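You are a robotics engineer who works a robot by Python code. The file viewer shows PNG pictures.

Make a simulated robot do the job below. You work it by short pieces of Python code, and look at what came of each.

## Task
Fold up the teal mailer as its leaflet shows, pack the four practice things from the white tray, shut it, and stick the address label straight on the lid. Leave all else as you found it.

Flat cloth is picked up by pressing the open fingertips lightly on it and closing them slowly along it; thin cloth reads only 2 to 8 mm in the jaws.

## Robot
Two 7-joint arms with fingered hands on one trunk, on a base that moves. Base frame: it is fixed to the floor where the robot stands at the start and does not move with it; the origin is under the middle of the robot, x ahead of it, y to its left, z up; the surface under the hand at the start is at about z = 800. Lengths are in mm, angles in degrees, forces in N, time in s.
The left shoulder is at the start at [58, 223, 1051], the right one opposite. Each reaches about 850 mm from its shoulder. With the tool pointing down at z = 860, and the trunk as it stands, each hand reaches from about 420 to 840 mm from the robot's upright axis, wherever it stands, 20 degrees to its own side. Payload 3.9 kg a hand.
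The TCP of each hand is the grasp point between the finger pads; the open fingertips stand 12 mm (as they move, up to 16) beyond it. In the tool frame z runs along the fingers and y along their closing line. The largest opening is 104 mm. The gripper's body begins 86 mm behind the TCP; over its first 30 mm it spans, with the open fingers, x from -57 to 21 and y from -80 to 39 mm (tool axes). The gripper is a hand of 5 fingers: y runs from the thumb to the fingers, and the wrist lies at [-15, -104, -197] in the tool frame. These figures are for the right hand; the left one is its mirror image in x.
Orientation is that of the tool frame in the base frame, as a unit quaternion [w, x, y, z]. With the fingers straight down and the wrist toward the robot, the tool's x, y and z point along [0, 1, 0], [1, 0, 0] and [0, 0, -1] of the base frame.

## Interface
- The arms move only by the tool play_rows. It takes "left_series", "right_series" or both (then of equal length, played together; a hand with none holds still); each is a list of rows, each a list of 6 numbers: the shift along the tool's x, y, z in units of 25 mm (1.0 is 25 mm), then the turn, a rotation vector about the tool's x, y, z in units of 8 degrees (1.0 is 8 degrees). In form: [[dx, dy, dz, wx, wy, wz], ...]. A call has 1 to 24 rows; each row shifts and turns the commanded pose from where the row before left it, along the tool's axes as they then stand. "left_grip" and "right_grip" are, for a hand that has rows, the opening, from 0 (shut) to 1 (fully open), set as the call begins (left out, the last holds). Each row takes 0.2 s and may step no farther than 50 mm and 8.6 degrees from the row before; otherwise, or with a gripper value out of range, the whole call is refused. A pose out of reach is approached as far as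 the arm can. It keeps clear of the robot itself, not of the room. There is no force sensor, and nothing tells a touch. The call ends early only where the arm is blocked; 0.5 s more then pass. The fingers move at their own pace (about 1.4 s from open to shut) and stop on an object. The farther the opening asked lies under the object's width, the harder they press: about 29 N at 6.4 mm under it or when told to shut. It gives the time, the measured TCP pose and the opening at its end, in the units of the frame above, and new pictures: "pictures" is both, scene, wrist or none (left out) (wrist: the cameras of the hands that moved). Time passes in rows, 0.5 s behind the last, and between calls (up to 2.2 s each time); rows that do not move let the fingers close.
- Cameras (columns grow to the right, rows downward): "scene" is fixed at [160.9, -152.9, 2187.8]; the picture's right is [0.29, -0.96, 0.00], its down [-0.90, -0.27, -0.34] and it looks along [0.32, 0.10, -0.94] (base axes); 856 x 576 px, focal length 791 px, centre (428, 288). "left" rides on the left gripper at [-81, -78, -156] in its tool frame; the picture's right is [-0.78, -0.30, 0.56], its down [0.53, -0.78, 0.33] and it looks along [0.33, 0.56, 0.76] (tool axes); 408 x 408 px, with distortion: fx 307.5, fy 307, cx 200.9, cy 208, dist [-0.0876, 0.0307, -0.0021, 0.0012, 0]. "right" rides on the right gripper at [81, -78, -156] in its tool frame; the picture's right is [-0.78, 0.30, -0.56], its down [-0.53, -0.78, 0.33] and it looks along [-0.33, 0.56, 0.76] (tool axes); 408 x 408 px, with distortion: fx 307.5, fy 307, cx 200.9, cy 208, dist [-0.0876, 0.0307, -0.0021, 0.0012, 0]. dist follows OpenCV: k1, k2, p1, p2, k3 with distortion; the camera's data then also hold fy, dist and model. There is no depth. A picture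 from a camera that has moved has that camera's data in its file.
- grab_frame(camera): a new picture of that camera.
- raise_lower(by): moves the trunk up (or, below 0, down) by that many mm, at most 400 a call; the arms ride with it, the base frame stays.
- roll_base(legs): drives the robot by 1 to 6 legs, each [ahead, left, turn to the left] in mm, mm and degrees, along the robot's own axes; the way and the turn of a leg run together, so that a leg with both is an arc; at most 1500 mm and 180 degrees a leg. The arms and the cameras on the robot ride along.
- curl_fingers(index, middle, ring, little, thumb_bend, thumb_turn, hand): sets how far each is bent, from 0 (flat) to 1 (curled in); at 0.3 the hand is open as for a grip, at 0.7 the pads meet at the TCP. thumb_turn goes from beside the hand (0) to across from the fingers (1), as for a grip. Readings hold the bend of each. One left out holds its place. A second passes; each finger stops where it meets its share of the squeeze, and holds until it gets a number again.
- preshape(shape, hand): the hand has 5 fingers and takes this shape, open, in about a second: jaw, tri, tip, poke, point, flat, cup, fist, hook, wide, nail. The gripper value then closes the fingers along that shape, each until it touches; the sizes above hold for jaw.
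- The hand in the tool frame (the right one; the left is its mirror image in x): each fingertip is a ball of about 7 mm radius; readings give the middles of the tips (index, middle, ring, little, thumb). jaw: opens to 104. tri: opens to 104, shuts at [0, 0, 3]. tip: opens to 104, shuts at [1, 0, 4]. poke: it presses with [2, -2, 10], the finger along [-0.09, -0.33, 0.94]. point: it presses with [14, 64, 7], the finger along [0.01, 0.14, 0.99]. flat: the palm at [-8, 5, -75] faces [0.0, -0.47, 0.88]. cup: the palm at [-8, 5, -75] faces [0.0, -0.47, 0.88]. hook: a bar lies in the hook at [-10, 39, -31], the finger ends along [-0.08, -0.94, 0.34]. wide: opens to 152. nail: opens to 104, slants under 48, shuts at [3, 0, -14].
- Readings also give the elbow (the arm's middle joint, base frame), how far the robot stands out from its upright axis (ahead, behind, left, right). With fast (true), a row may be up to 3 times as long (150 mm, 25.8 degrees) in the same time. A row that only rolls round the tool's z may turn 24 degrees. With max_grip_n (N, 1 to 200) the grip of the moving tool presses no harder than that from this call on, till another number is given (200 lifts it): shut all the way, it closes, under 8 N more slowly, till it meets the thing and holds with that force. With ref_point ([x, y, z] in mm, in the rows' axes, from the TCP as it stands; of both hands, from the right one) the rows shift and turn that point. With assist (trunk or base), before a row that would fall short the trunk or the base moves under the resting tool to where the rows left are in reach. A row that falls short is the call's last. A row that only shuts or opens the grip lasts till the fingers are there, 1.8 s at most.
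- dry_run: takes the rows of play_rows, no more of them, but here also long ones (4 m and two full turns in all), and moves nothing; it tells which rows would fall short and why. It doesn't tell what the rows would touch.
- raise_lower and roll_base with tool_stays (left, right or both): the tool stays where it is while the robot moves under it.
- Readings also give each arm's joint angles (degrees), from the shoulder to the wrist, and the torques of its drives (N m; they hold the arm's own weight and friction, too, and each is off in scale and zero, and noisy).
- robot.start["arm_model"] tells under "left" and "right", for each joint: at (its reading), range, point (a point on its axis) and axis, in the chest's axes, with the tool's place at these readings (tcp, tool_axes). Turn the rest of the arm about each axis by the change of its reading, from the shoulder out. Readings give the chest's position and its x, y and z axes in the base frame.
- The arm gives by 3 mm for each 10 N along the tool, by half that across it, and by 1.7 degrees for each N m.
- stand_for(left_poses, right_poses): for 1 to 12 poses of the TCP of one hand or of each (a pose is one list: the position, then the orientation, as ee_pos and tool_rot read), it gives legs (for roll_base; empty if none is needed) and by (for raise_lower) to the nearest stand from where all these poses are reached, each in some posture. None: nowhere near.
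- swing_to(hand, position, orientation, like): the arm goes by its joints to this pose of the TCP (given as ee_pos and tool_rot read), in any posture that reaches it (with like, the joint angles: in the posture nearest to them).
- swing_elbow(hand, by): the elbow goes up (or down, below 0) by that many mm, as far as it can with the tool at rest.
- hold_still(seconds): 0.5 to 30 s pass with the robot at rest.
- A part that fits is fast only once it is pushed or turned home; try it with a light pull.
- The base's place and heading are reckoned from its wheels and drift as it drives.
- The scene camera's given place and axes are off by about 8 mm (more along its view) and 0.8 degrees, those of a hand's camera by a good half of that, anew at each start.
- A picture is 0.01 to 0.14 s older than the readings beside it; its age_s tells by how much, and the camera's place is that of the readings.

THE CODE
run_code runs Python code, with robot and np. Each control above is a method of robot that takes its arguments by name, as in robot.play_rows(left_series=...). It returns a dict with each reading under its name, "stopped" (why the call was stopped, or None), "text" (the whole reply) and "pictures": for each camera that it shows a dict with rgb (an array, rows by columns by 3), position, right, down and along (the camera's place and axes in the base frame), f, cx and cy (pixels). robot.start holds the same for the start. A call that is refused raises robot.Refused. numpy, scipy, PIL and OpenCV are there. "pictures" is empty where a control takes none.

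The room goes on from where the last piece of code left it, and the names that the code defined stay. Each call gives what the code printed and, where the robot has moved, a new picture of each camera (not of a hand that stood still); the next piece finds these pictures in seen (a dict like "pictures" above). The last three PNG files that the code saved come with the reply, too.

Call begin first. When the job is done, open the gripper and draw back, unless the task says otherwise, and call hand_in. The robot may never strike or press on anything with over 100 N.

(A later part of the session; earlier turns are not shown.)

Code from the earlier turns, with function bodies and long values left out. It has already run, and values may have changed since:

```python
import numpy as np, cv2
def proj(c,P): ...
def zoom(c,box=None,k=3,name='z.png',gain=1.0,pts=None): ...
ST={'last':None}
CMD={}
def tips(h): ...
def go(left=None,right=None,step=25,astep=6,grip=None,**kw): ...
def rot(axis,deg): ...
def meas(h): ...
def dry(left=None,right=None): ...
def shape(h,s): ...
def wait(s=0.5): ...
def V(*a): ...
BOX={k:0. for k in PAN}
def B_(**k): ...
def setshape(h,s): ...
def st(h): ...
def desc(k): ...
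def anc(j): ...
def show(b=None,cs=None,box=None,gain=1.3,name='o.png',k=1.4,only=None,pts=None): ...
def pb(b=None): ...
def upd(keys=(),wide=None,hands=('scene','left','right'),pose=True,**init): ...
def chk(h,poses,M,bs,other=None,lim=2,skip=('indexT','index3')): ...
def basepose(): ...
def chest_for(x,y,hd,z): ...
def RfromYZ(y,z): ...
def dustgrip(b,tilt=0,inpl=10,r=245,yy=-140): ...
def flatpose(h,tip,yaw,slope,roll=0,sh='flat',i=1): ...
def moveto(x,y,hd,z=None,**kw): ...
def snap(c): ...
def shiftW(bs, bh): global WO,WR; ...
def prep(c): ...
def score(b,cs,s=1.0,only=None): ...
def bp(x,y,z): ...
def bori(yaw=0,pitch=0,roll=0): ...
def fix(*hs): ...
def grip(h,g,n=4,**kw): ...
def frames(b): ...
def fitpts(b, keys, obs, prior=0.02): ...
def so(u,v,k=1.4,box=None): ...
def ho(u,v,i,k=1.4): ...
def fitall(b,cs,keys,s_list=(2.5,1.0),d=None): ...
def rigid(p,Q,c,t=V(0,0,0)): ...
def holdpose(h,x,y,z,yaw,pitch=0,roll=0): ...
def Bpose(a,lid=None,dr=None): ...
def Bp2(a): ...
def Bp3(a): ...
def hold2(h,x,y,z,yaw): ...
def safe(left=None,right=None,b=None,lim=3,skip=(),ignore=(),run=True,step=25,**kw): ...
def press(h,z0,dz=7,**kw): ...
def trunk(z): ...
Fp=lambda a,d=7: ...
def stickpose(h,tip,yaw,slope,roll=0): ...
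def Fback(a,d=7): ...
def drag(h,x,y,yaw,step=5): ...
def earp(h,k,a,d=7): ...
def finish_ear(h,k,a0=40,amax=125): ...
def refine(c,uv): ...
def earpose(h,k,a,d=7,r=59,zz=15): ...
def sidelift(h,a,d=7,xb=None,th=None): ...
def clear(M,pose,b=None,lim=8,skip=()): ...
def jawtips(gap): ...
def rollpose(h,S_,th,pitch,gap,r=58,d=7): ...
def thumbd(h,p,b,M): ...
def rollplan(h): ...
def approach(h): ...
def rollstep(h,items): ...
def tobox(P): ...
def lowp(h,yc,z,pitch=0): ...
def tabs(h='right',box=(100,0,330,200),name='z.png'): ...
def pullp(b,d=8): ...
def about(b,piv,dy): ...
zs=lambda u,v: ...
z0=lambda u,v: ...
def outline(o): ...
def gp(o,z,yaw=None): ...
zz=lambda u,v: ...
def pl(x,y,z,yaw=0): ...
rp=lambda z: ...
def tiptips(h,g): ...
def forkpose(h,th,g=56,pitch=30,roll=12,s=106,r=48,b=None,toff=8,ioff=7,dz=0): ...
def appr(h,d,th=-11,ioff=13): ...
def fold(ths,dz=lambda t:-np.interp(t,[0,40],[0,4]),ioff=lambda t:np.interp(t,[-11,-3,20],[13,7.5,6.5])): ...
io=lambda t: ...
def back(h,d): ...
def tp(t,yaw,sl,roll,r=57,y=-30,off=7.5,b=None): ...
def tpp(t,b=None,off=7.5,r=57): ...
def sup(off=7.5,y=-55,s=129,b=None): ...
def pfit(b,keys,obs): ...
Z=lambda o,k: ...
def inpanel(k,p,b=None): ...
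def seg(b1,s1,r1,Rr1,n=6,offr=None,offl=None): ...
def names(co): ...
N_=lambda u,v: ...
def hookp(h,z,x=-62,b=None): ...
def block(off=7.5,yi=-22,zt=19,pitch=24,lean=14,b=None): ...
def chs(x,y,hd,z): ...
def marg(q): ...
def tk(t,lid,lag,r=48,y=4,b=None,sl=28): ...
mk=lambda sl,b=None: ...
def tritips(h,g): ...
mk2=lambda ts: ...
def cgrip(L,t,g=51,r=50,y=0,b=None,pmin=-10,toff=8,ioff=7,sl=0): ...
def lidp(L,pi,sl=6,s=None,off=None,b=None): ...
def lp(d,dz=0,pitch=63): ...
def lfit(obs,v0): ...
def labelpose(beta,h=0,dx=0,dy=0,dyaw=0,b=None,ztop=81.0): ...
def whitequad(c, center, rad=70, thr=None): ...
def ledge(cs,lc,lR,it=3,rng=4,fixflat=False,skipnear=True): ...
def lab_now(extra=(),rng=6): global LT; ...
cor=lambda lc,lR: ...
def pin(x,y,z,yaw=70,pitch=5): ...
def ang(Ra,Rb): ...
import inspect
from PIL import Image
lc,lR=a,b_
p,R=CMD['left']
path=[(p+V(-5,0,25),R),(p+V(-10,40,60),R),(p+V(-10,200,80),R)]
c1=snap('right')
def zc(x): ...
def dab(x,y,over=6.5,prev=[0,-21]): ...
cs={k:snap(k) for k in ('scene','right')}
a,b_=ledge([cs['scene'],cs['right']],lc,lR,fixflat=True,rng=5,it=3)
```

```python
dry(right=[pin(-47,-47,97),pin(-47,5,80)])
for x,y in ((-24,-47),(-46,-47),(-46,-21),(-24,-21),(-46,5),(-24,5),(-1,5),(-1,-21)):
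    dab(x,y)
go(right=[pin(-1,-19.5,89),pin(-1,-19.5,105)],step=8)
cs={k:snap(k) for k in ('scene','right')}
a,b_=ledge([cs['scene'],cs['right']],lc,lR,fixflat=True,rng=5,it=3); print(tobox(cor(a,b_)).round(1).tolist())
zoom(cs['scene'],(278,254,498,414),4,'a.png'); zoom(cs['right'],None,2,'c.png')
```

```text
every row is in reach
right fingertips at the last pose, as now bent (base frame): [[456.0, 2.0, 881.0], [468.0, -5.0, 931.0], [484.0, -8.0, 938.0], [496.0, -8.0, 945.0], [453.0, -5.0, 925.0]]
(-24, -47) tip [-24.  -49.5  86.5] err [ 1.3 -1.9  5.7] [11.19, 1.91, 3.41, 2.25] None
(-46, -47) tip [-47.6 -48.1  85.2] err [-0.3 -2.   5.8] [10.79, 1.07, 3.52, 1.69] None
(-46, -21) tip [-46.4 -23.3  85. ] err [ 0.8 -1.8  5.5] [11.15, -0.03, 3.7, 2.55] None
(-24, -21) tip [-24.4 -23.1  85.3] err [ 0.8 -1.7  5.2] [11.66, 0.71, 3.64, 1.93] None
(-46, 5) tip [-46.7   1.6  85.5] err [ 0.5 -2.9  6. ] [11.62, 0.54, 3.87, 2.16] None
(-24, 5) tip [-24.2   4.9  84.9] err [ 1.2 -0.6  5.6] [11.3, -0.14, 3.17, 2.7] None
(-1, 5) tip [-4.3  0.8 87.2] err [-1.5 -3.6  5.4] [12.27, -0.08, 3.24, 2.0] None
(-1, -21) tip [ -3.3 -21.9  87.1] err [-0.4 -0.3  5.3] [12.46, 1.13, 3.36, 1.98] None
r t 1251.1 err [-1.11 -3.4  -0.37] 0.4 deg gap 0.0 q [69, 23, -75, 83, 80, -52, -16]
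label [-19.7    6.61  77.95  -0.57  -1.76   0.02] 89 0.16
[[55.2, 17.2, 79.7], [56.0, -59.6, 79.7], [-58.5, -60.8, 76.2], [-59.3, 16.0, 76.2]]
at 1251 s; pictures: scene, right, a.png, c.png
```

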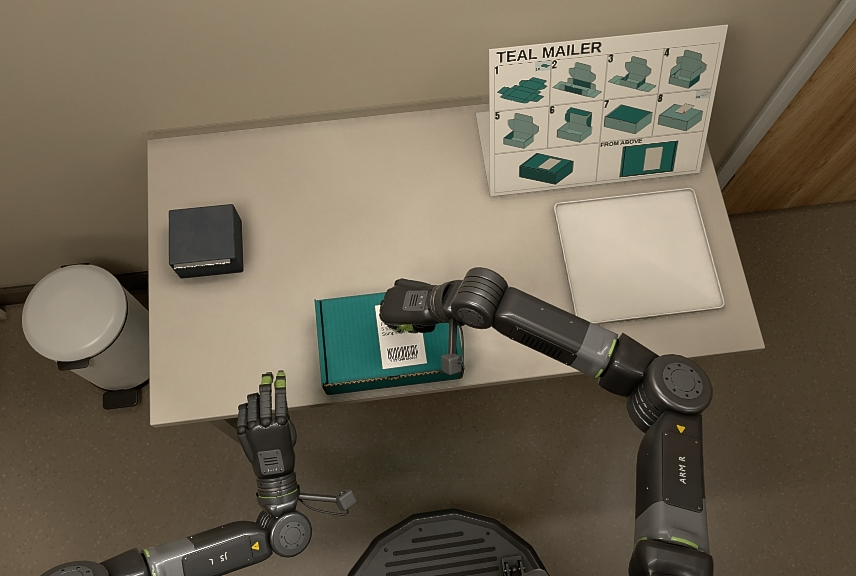

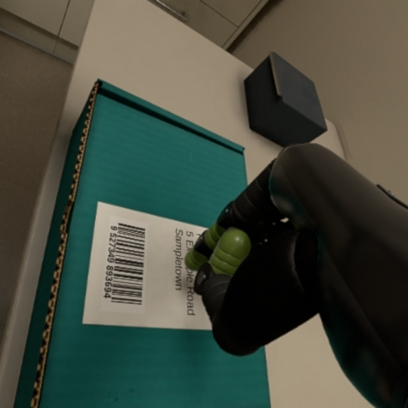

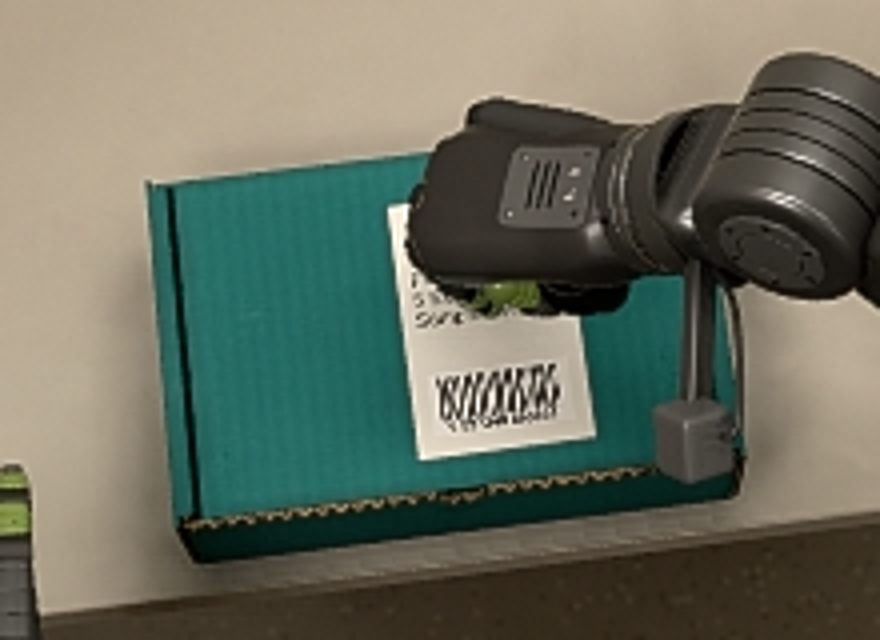

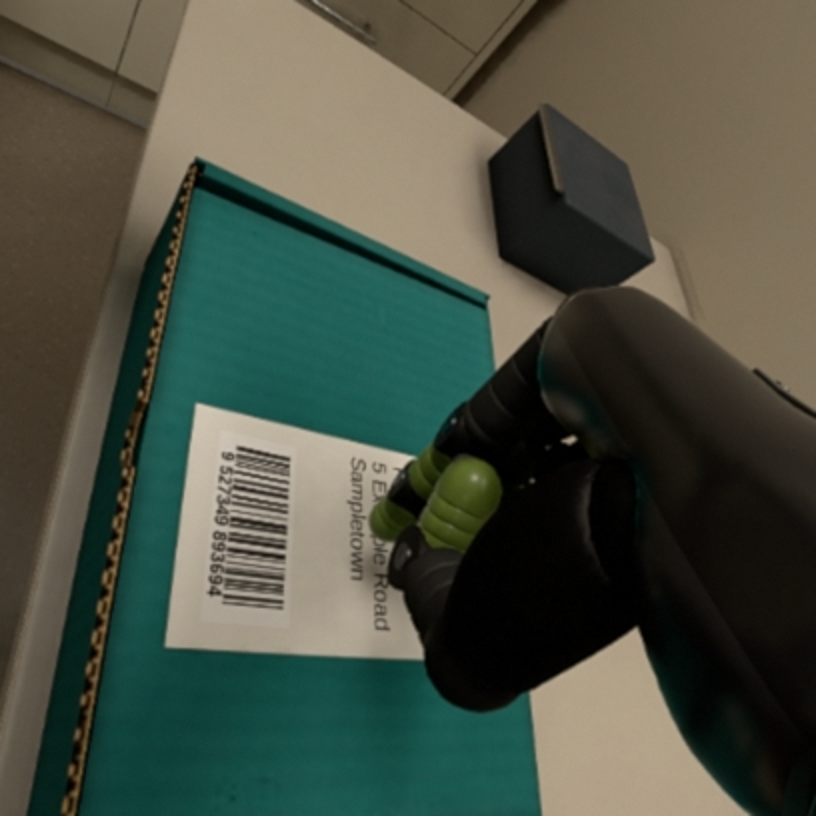

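```python
s0=snap('scene')
go(right=[pin(-1,-22,92),pin(-1,-22,87),pin(-1,-22,84),pin(-1,-22,83),pin(-1,-22,83)],step=8); st('right'); print(tobox(tips('right')[0]).round(1))
s1=snap('scene'); r1=snap('right')
go(right=[pin(-1,-22+k,83) for k in (2,4,6,8,10,12)]+[pin(-1,-10,83)]); st('right'); print(tobox(tips('right')[0]).round(1))
s2=snap('scene'); r2=snap('right')
for s,r_ in ((s1,r1),(s2,r2)):
    a,b_=ledge([s],lc,lR,fixflat=True,rng=5,it=3); print(tobox(cor(a,b_)).round(1).tolist())
zoom(s1,(278,254,498,414),4,'a.png'); zoom(s2,(278,254,498,414),4,'b.png'); zoom(r2,None,2,'c.png')
```

```text
r t 1252.4 err [ 0.37 -2.79  3.13] 0.3 deg gap 0.0 q [67, 23, -75, 82, 79, -51, -18]
r err [ 0.37 -2.79  3.13] tips [[-18.7, 2.9, 86.2], [-24.8, -1.3, 130.5]] tq [13.91, 0.5, 4.7, 2.11, 0.25, 0.38, -0.14]
[ -0.6 -25.4  86.2]
r t 1254.3 err [-1.8  -2.93  3.33] 0.3 deg gap 0.0 q [67, 21, -75, 81, 78, -51, -17]
r err [-1.8  -2.93  3.33] tips [[-19.3, 17.2, 87.5], [-26.7, 10.6, 130.7]] tq [14.33, -0.71, 4.77, 2.92, 0.08, 0.51, -0.08]
[ -1.5 -11.2  87.5]
label [-19.62   7.32  77.94  -0.47  -1.74  -0.01] 46 0.15
[[55.2, 18.0, 79.7], [56.1, -58.8, 79.7], [-58.4, -60.2, 76.2], [-59.3, 16.6, 76.2]]
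label [-19.63   7.43  77.94  -0.31  -1.74  -0.01] 47 0.13
[[55.1, 18.3, 79.7], [56.2, -58.5, 79.7], [-58.3, -60.2, 76.2], [-59.4, 16.6, 76.2]]
at 1254 s; pictures: scene, right, a.png, b.png, c.png
```

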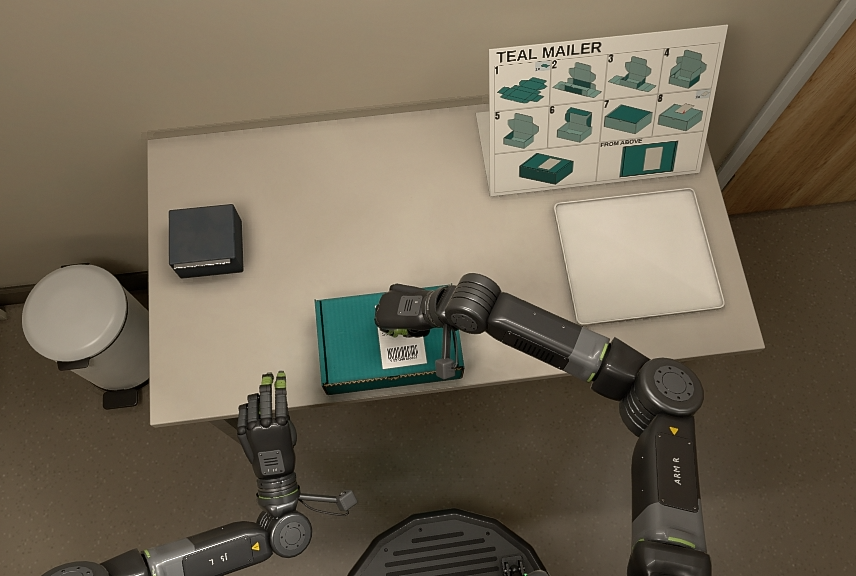

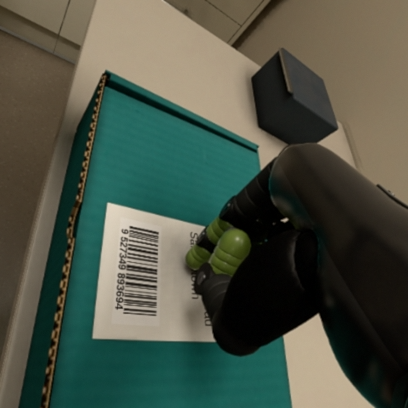

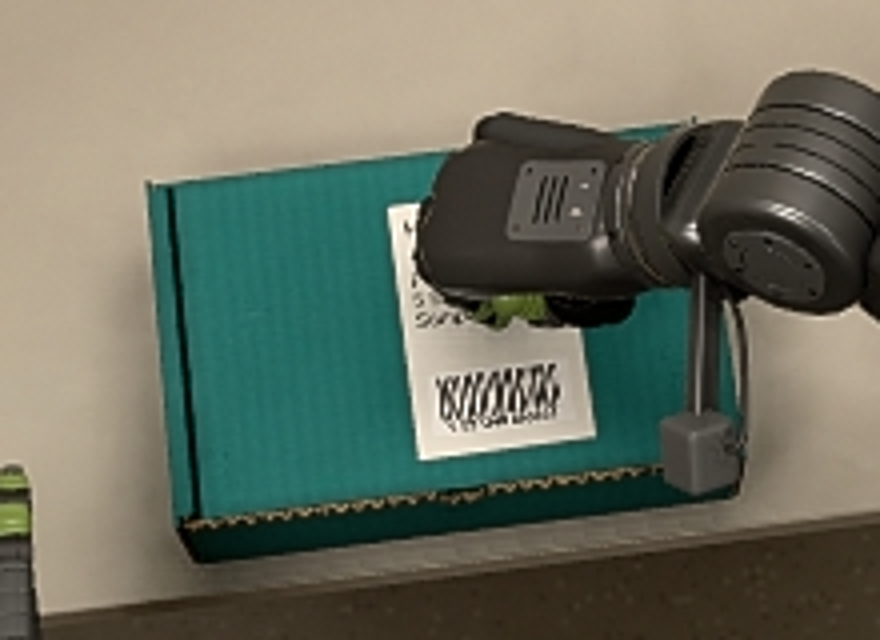

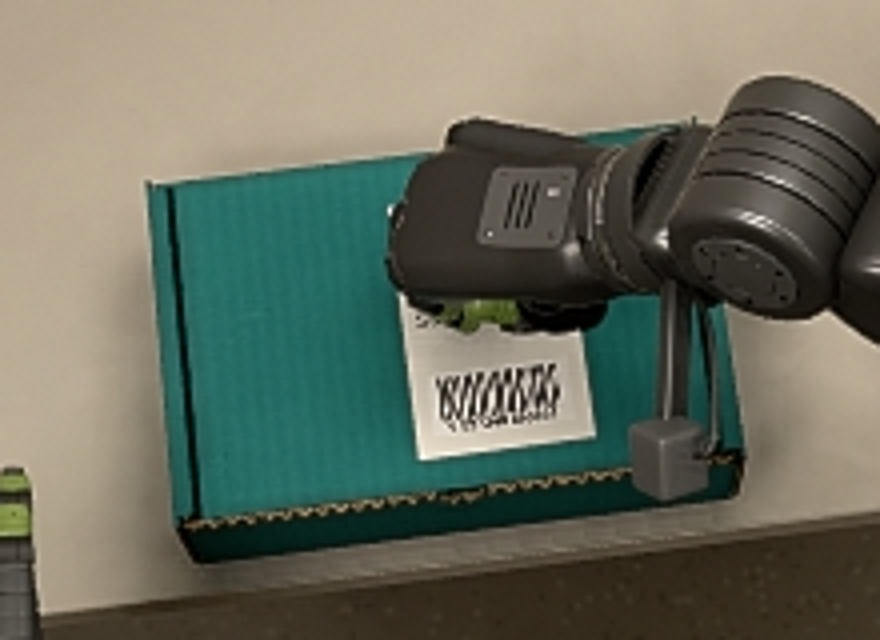

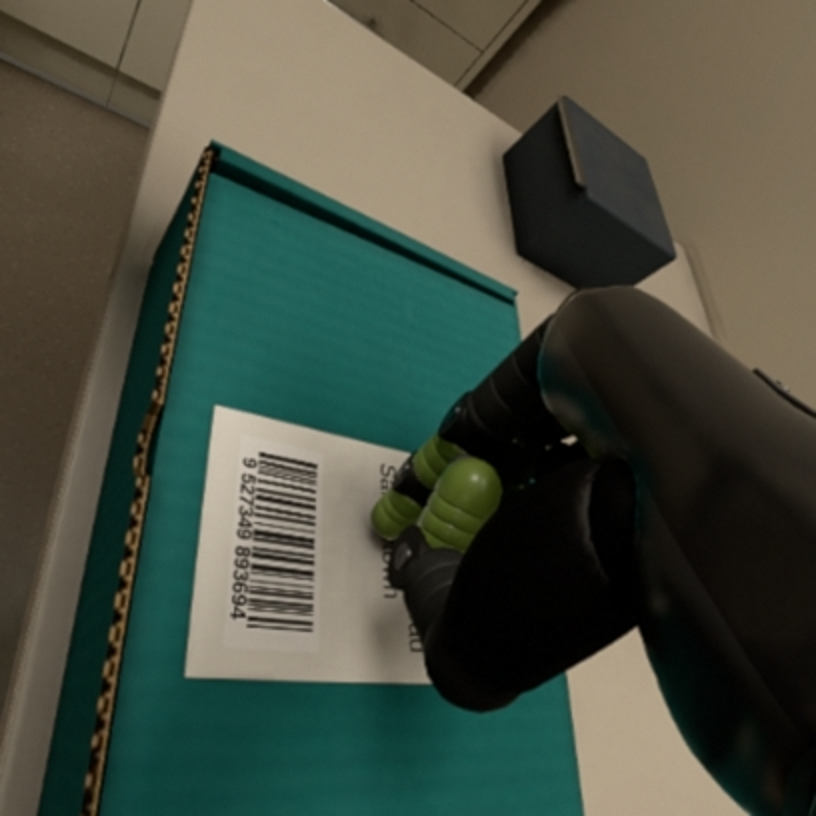

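```python
go(right=[pin(-1,-10,90),pin(-1,-10,110)],step=8,verbose=False)
p,R=CMD['right']
path=[(p+V(0,0,60),R),(p+V(-20,-190,90),R)]
dry(right=path)
r=safe(right=path)
wait(5)
cs={k:snap(k) for k in ('scene','right')}
zoom(cs['scene'],(278,254,498,414),4,'a.png'); zoom(cs['scene'],(478,15,738,205),4,'b.png'); zoom(cs['right'],None,2,'c.png')
```

```text
every row is in reach
right fingertips at the last pose, as now bent (base frame): [[568.0, -172.0, 1001.0], [580.0, -181.0, 1050.0], [596.0, -183.0, 1058.0], [608.0, -184.0, 1065.0], [564.0, -180.0, 1044.0]]
r t 1258.2 err [-1.27 -4.43  1.13] 0.4 deg gap 0.0 q [72, 49, -64, 95, 98, -65, -30]
at 1263 s; pictures: scene, right, a.png, b.png, c.png
```

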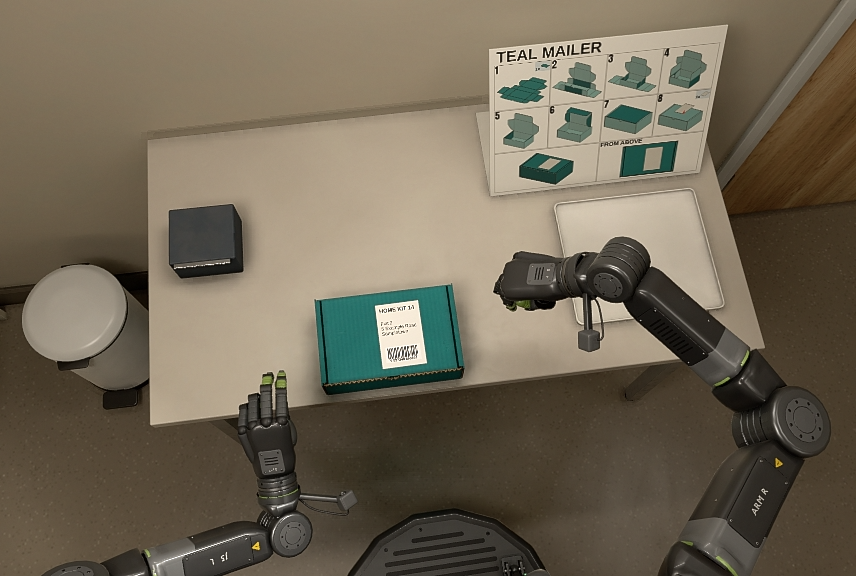

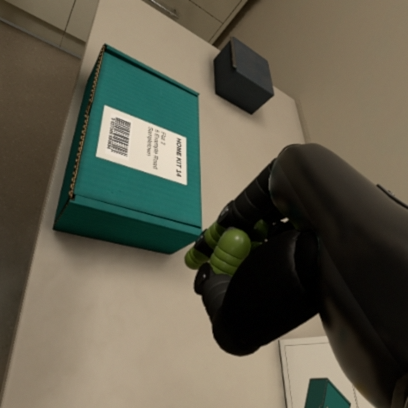

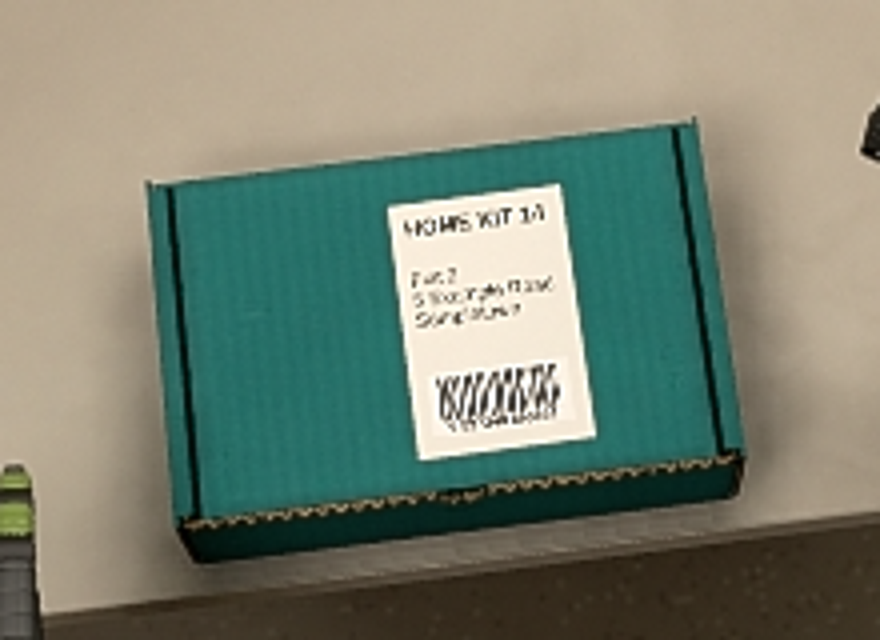

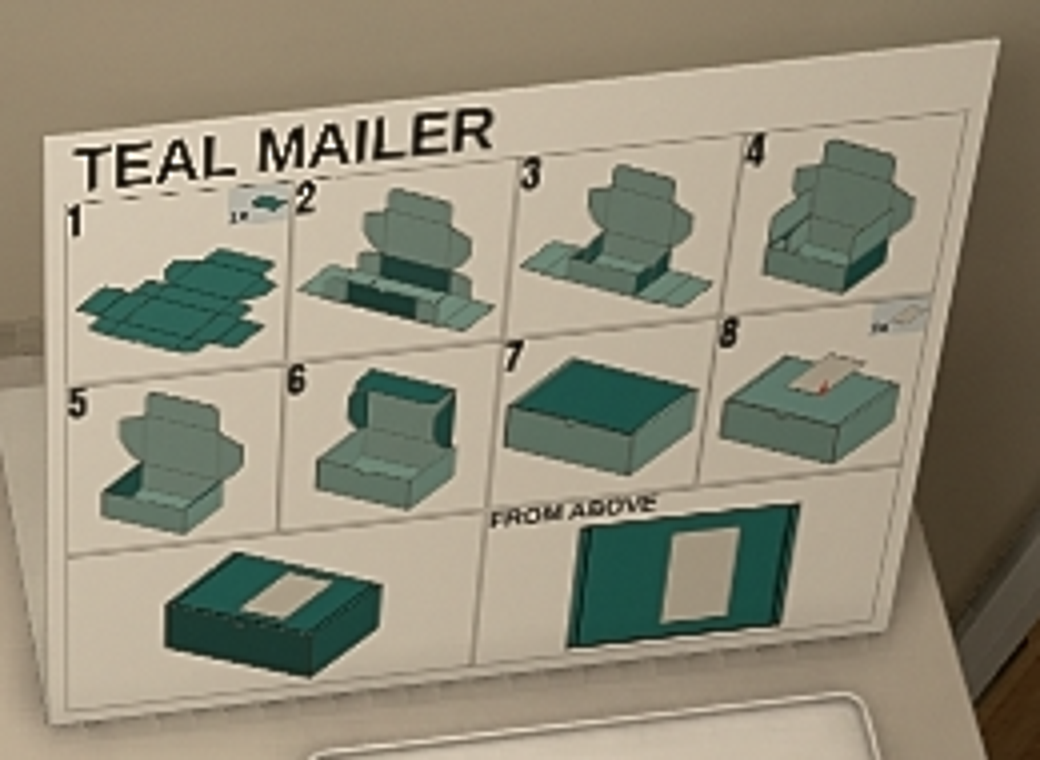

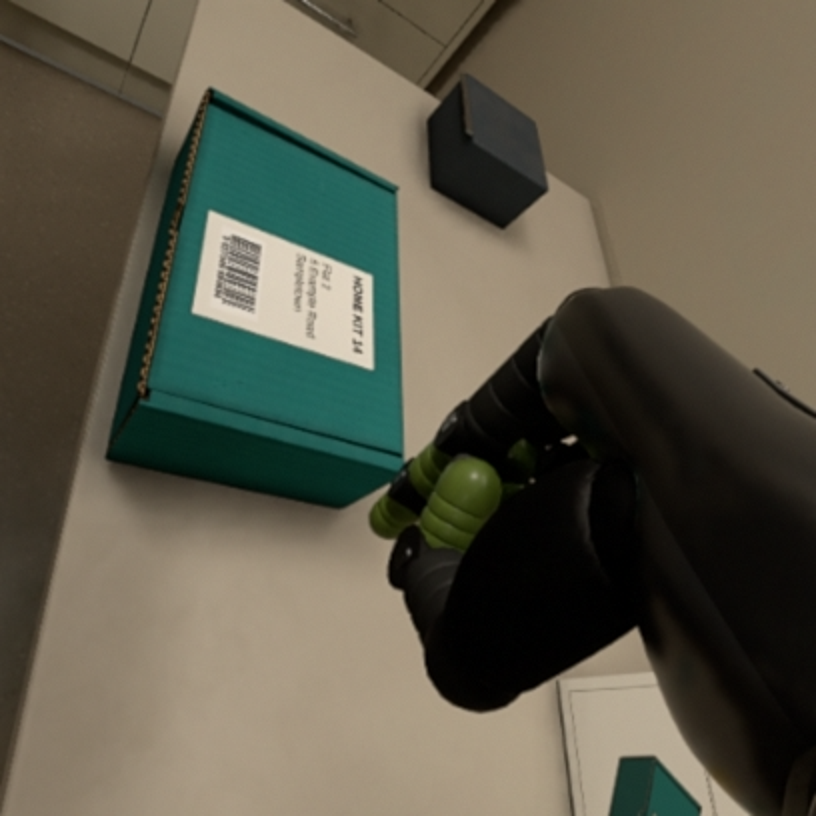

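```python
pR,RR=CMD['right']; pL,RL=CMD['left']
pathR=[(pR+V(-60,-40,50),RR)]; pathL=[(pL+V(-20,30,40),RL)]
dry(right=pathR); dry(left=pathL)
r=safe(right=pathR); r=safe(left=pathL)
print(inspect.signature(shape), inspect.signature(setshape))
```

```text
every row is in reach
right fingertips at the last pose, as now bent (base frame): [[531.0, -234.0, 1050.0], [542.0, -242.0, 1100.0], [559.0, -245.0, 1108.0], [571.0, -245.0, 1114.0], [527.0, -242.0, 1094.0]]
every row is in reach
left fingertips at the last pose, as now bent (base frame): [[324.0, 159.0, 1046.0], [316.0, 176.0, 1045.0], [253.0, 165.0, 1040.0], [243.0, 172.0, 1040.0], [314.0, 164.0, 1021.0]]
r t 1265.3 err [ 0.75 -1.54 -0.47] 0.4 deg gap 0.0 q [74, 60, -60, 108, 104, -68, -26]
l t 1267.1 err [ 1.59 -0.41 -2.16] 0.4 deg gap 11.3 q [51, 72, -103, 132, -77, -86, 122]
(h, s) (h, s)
at 1267 s; pictures: scene, right, left
```

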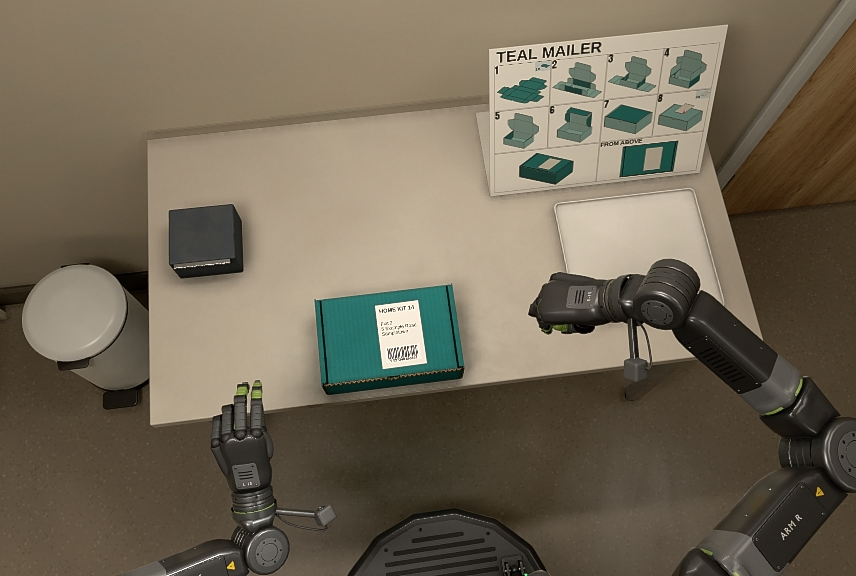

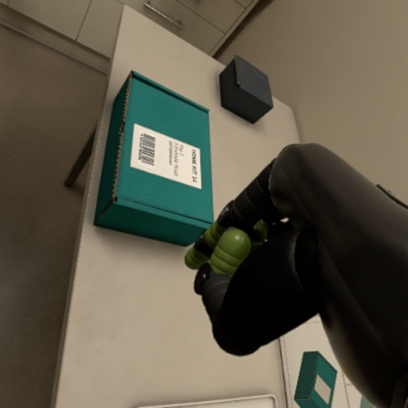

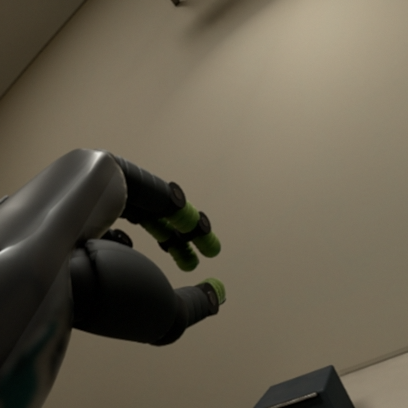

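```python
shape('right','jaw'); shape('left','jaw')
grip('right',1.0,n=5); grip('left',1.0,n=5)
before=snap('scene')
wait(20)
s=snap('scene'); rr=snap('right')
print(ST['last']['left_finger_gap'],ST['last']['right_finger_gap'])
a,b_=ledge([s],bp(-1.5,-21,79),rot([0,0,1],BOX['yaw']),fixflat=True,rng=5,it=3); print(tobox(cor(a,b_)).round(1).tolist())
r0=np.asarray(robot.start['pictures']['scene']['rgb']); r1=np.asarray(s['rgb'])
Image.fromarray(np.vstack([r0,r1]).astype(np.uint8)).save('a.png')
dif=np.abs(before['rgb'].astype(float)-r1.astype(float))[280:400,310:470].mean(2)
print('box region change over 20 s: mean',dif.mean().round(2),'max',dif.max().round(1))
# lid seen square from above
import cv2
k=3; ys=np.arange(150,-150,-1/k); xs=np.arange(110,-110,-1/k)
Y,X=np.meshgrid(ys,xs); t_,R_=frames(BOX)['base']
P=t_+np.stack([X,Y,np.full_like(X,80)],-1).reshape(-1,3)@R_.T
uv=proj(s,P).reshape(X.shape+(2,)).astype(np.float32)
Image.fromarray(cv2.remap(r1.astype(np.uint8),uv[...,0],uv[...,1],cv2.INTER_CUBIC)).save('b.png')
zoom(rr,(60,40,280,280),4,'c.png',gain=1.5)
```

```text
r t 1270.1 err [ 0.79 -1.45 -0.07] 0.4 deg gap 102.8 q [74, 60, -60, 107, 104, -68, -26]
l t 1271.2 err [ 1.64 -0.32 -2.16] 0.4 deg gap 99.0 q [51, 72, -103, 132, -77, -86, 122]
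99.0 102.8
label [-19.78   7.32  79.01  -0.45  -0.05  -0.  ] 60 0.19
[[55.1, 18.0, 79.1], [56.0, -58.8, 79.1], [-58.6, -60.2, 79.0], [-59.5, 16.6, 79.0]]
box region change over 20 s: mean 0.81 max 4.0
at 1291 s; pictures: scene, right, left, a.png, b.png, c.png
```

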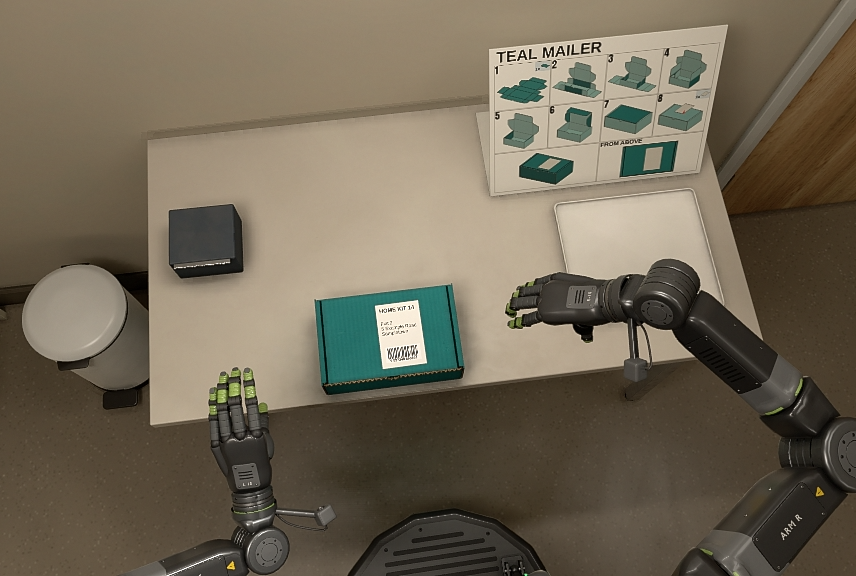

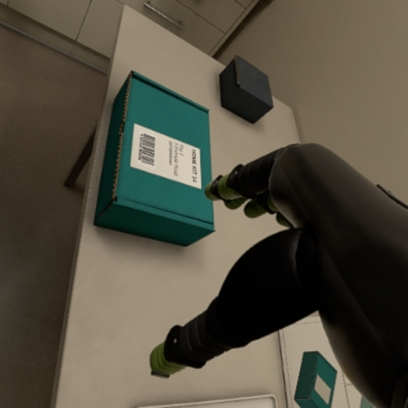

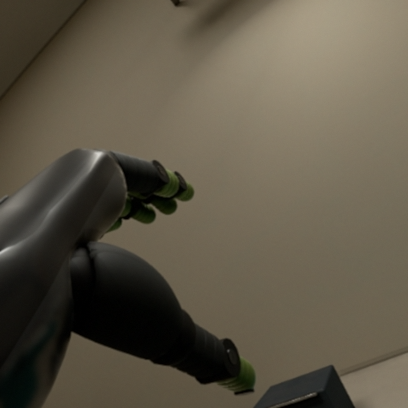

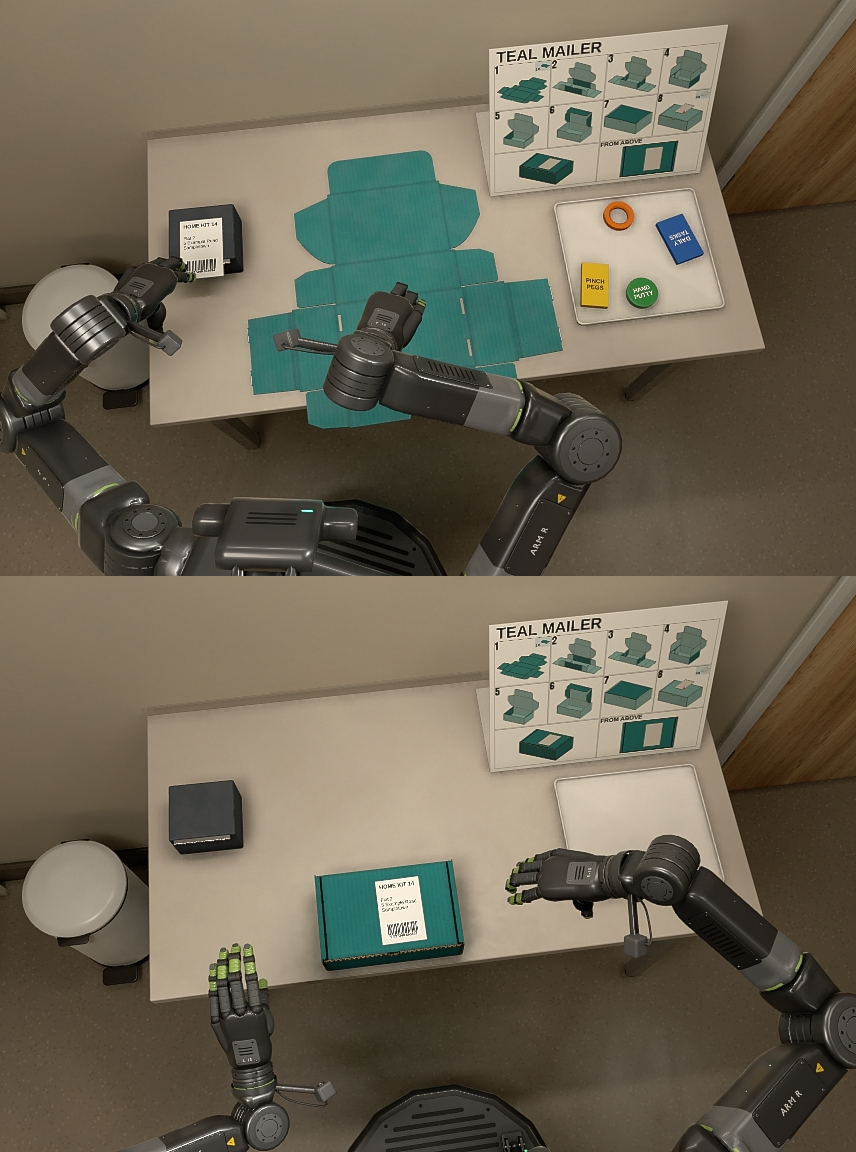

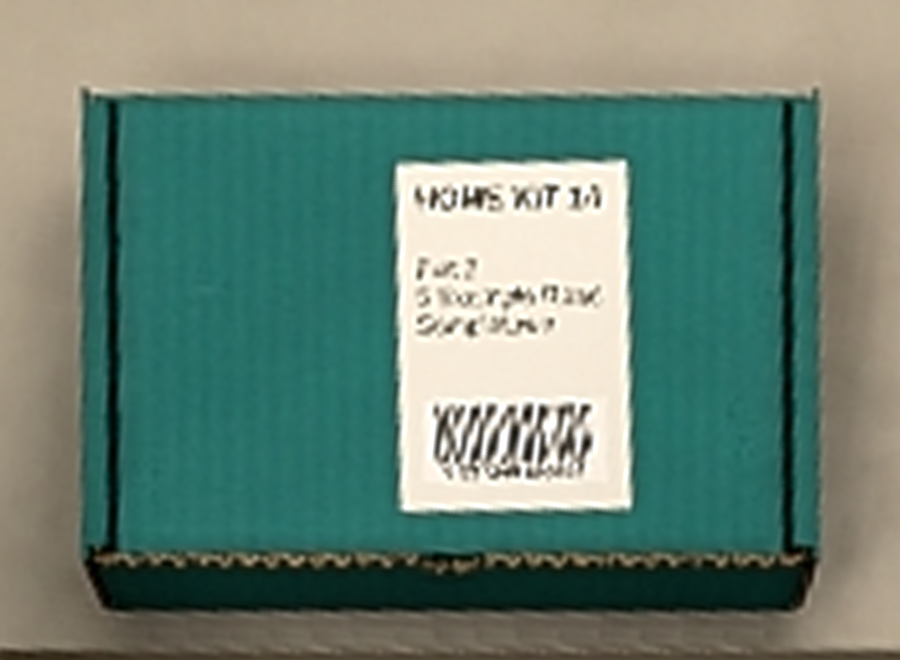

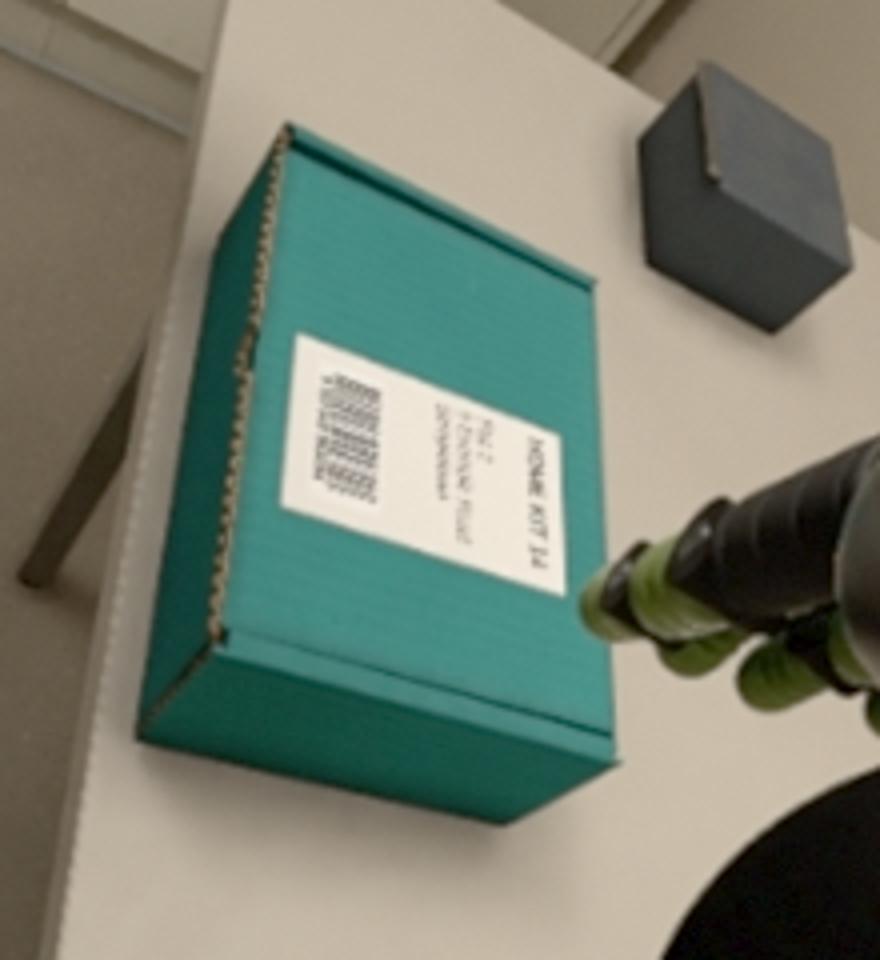

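Request:
hand_in()

```text
Handed in.
```

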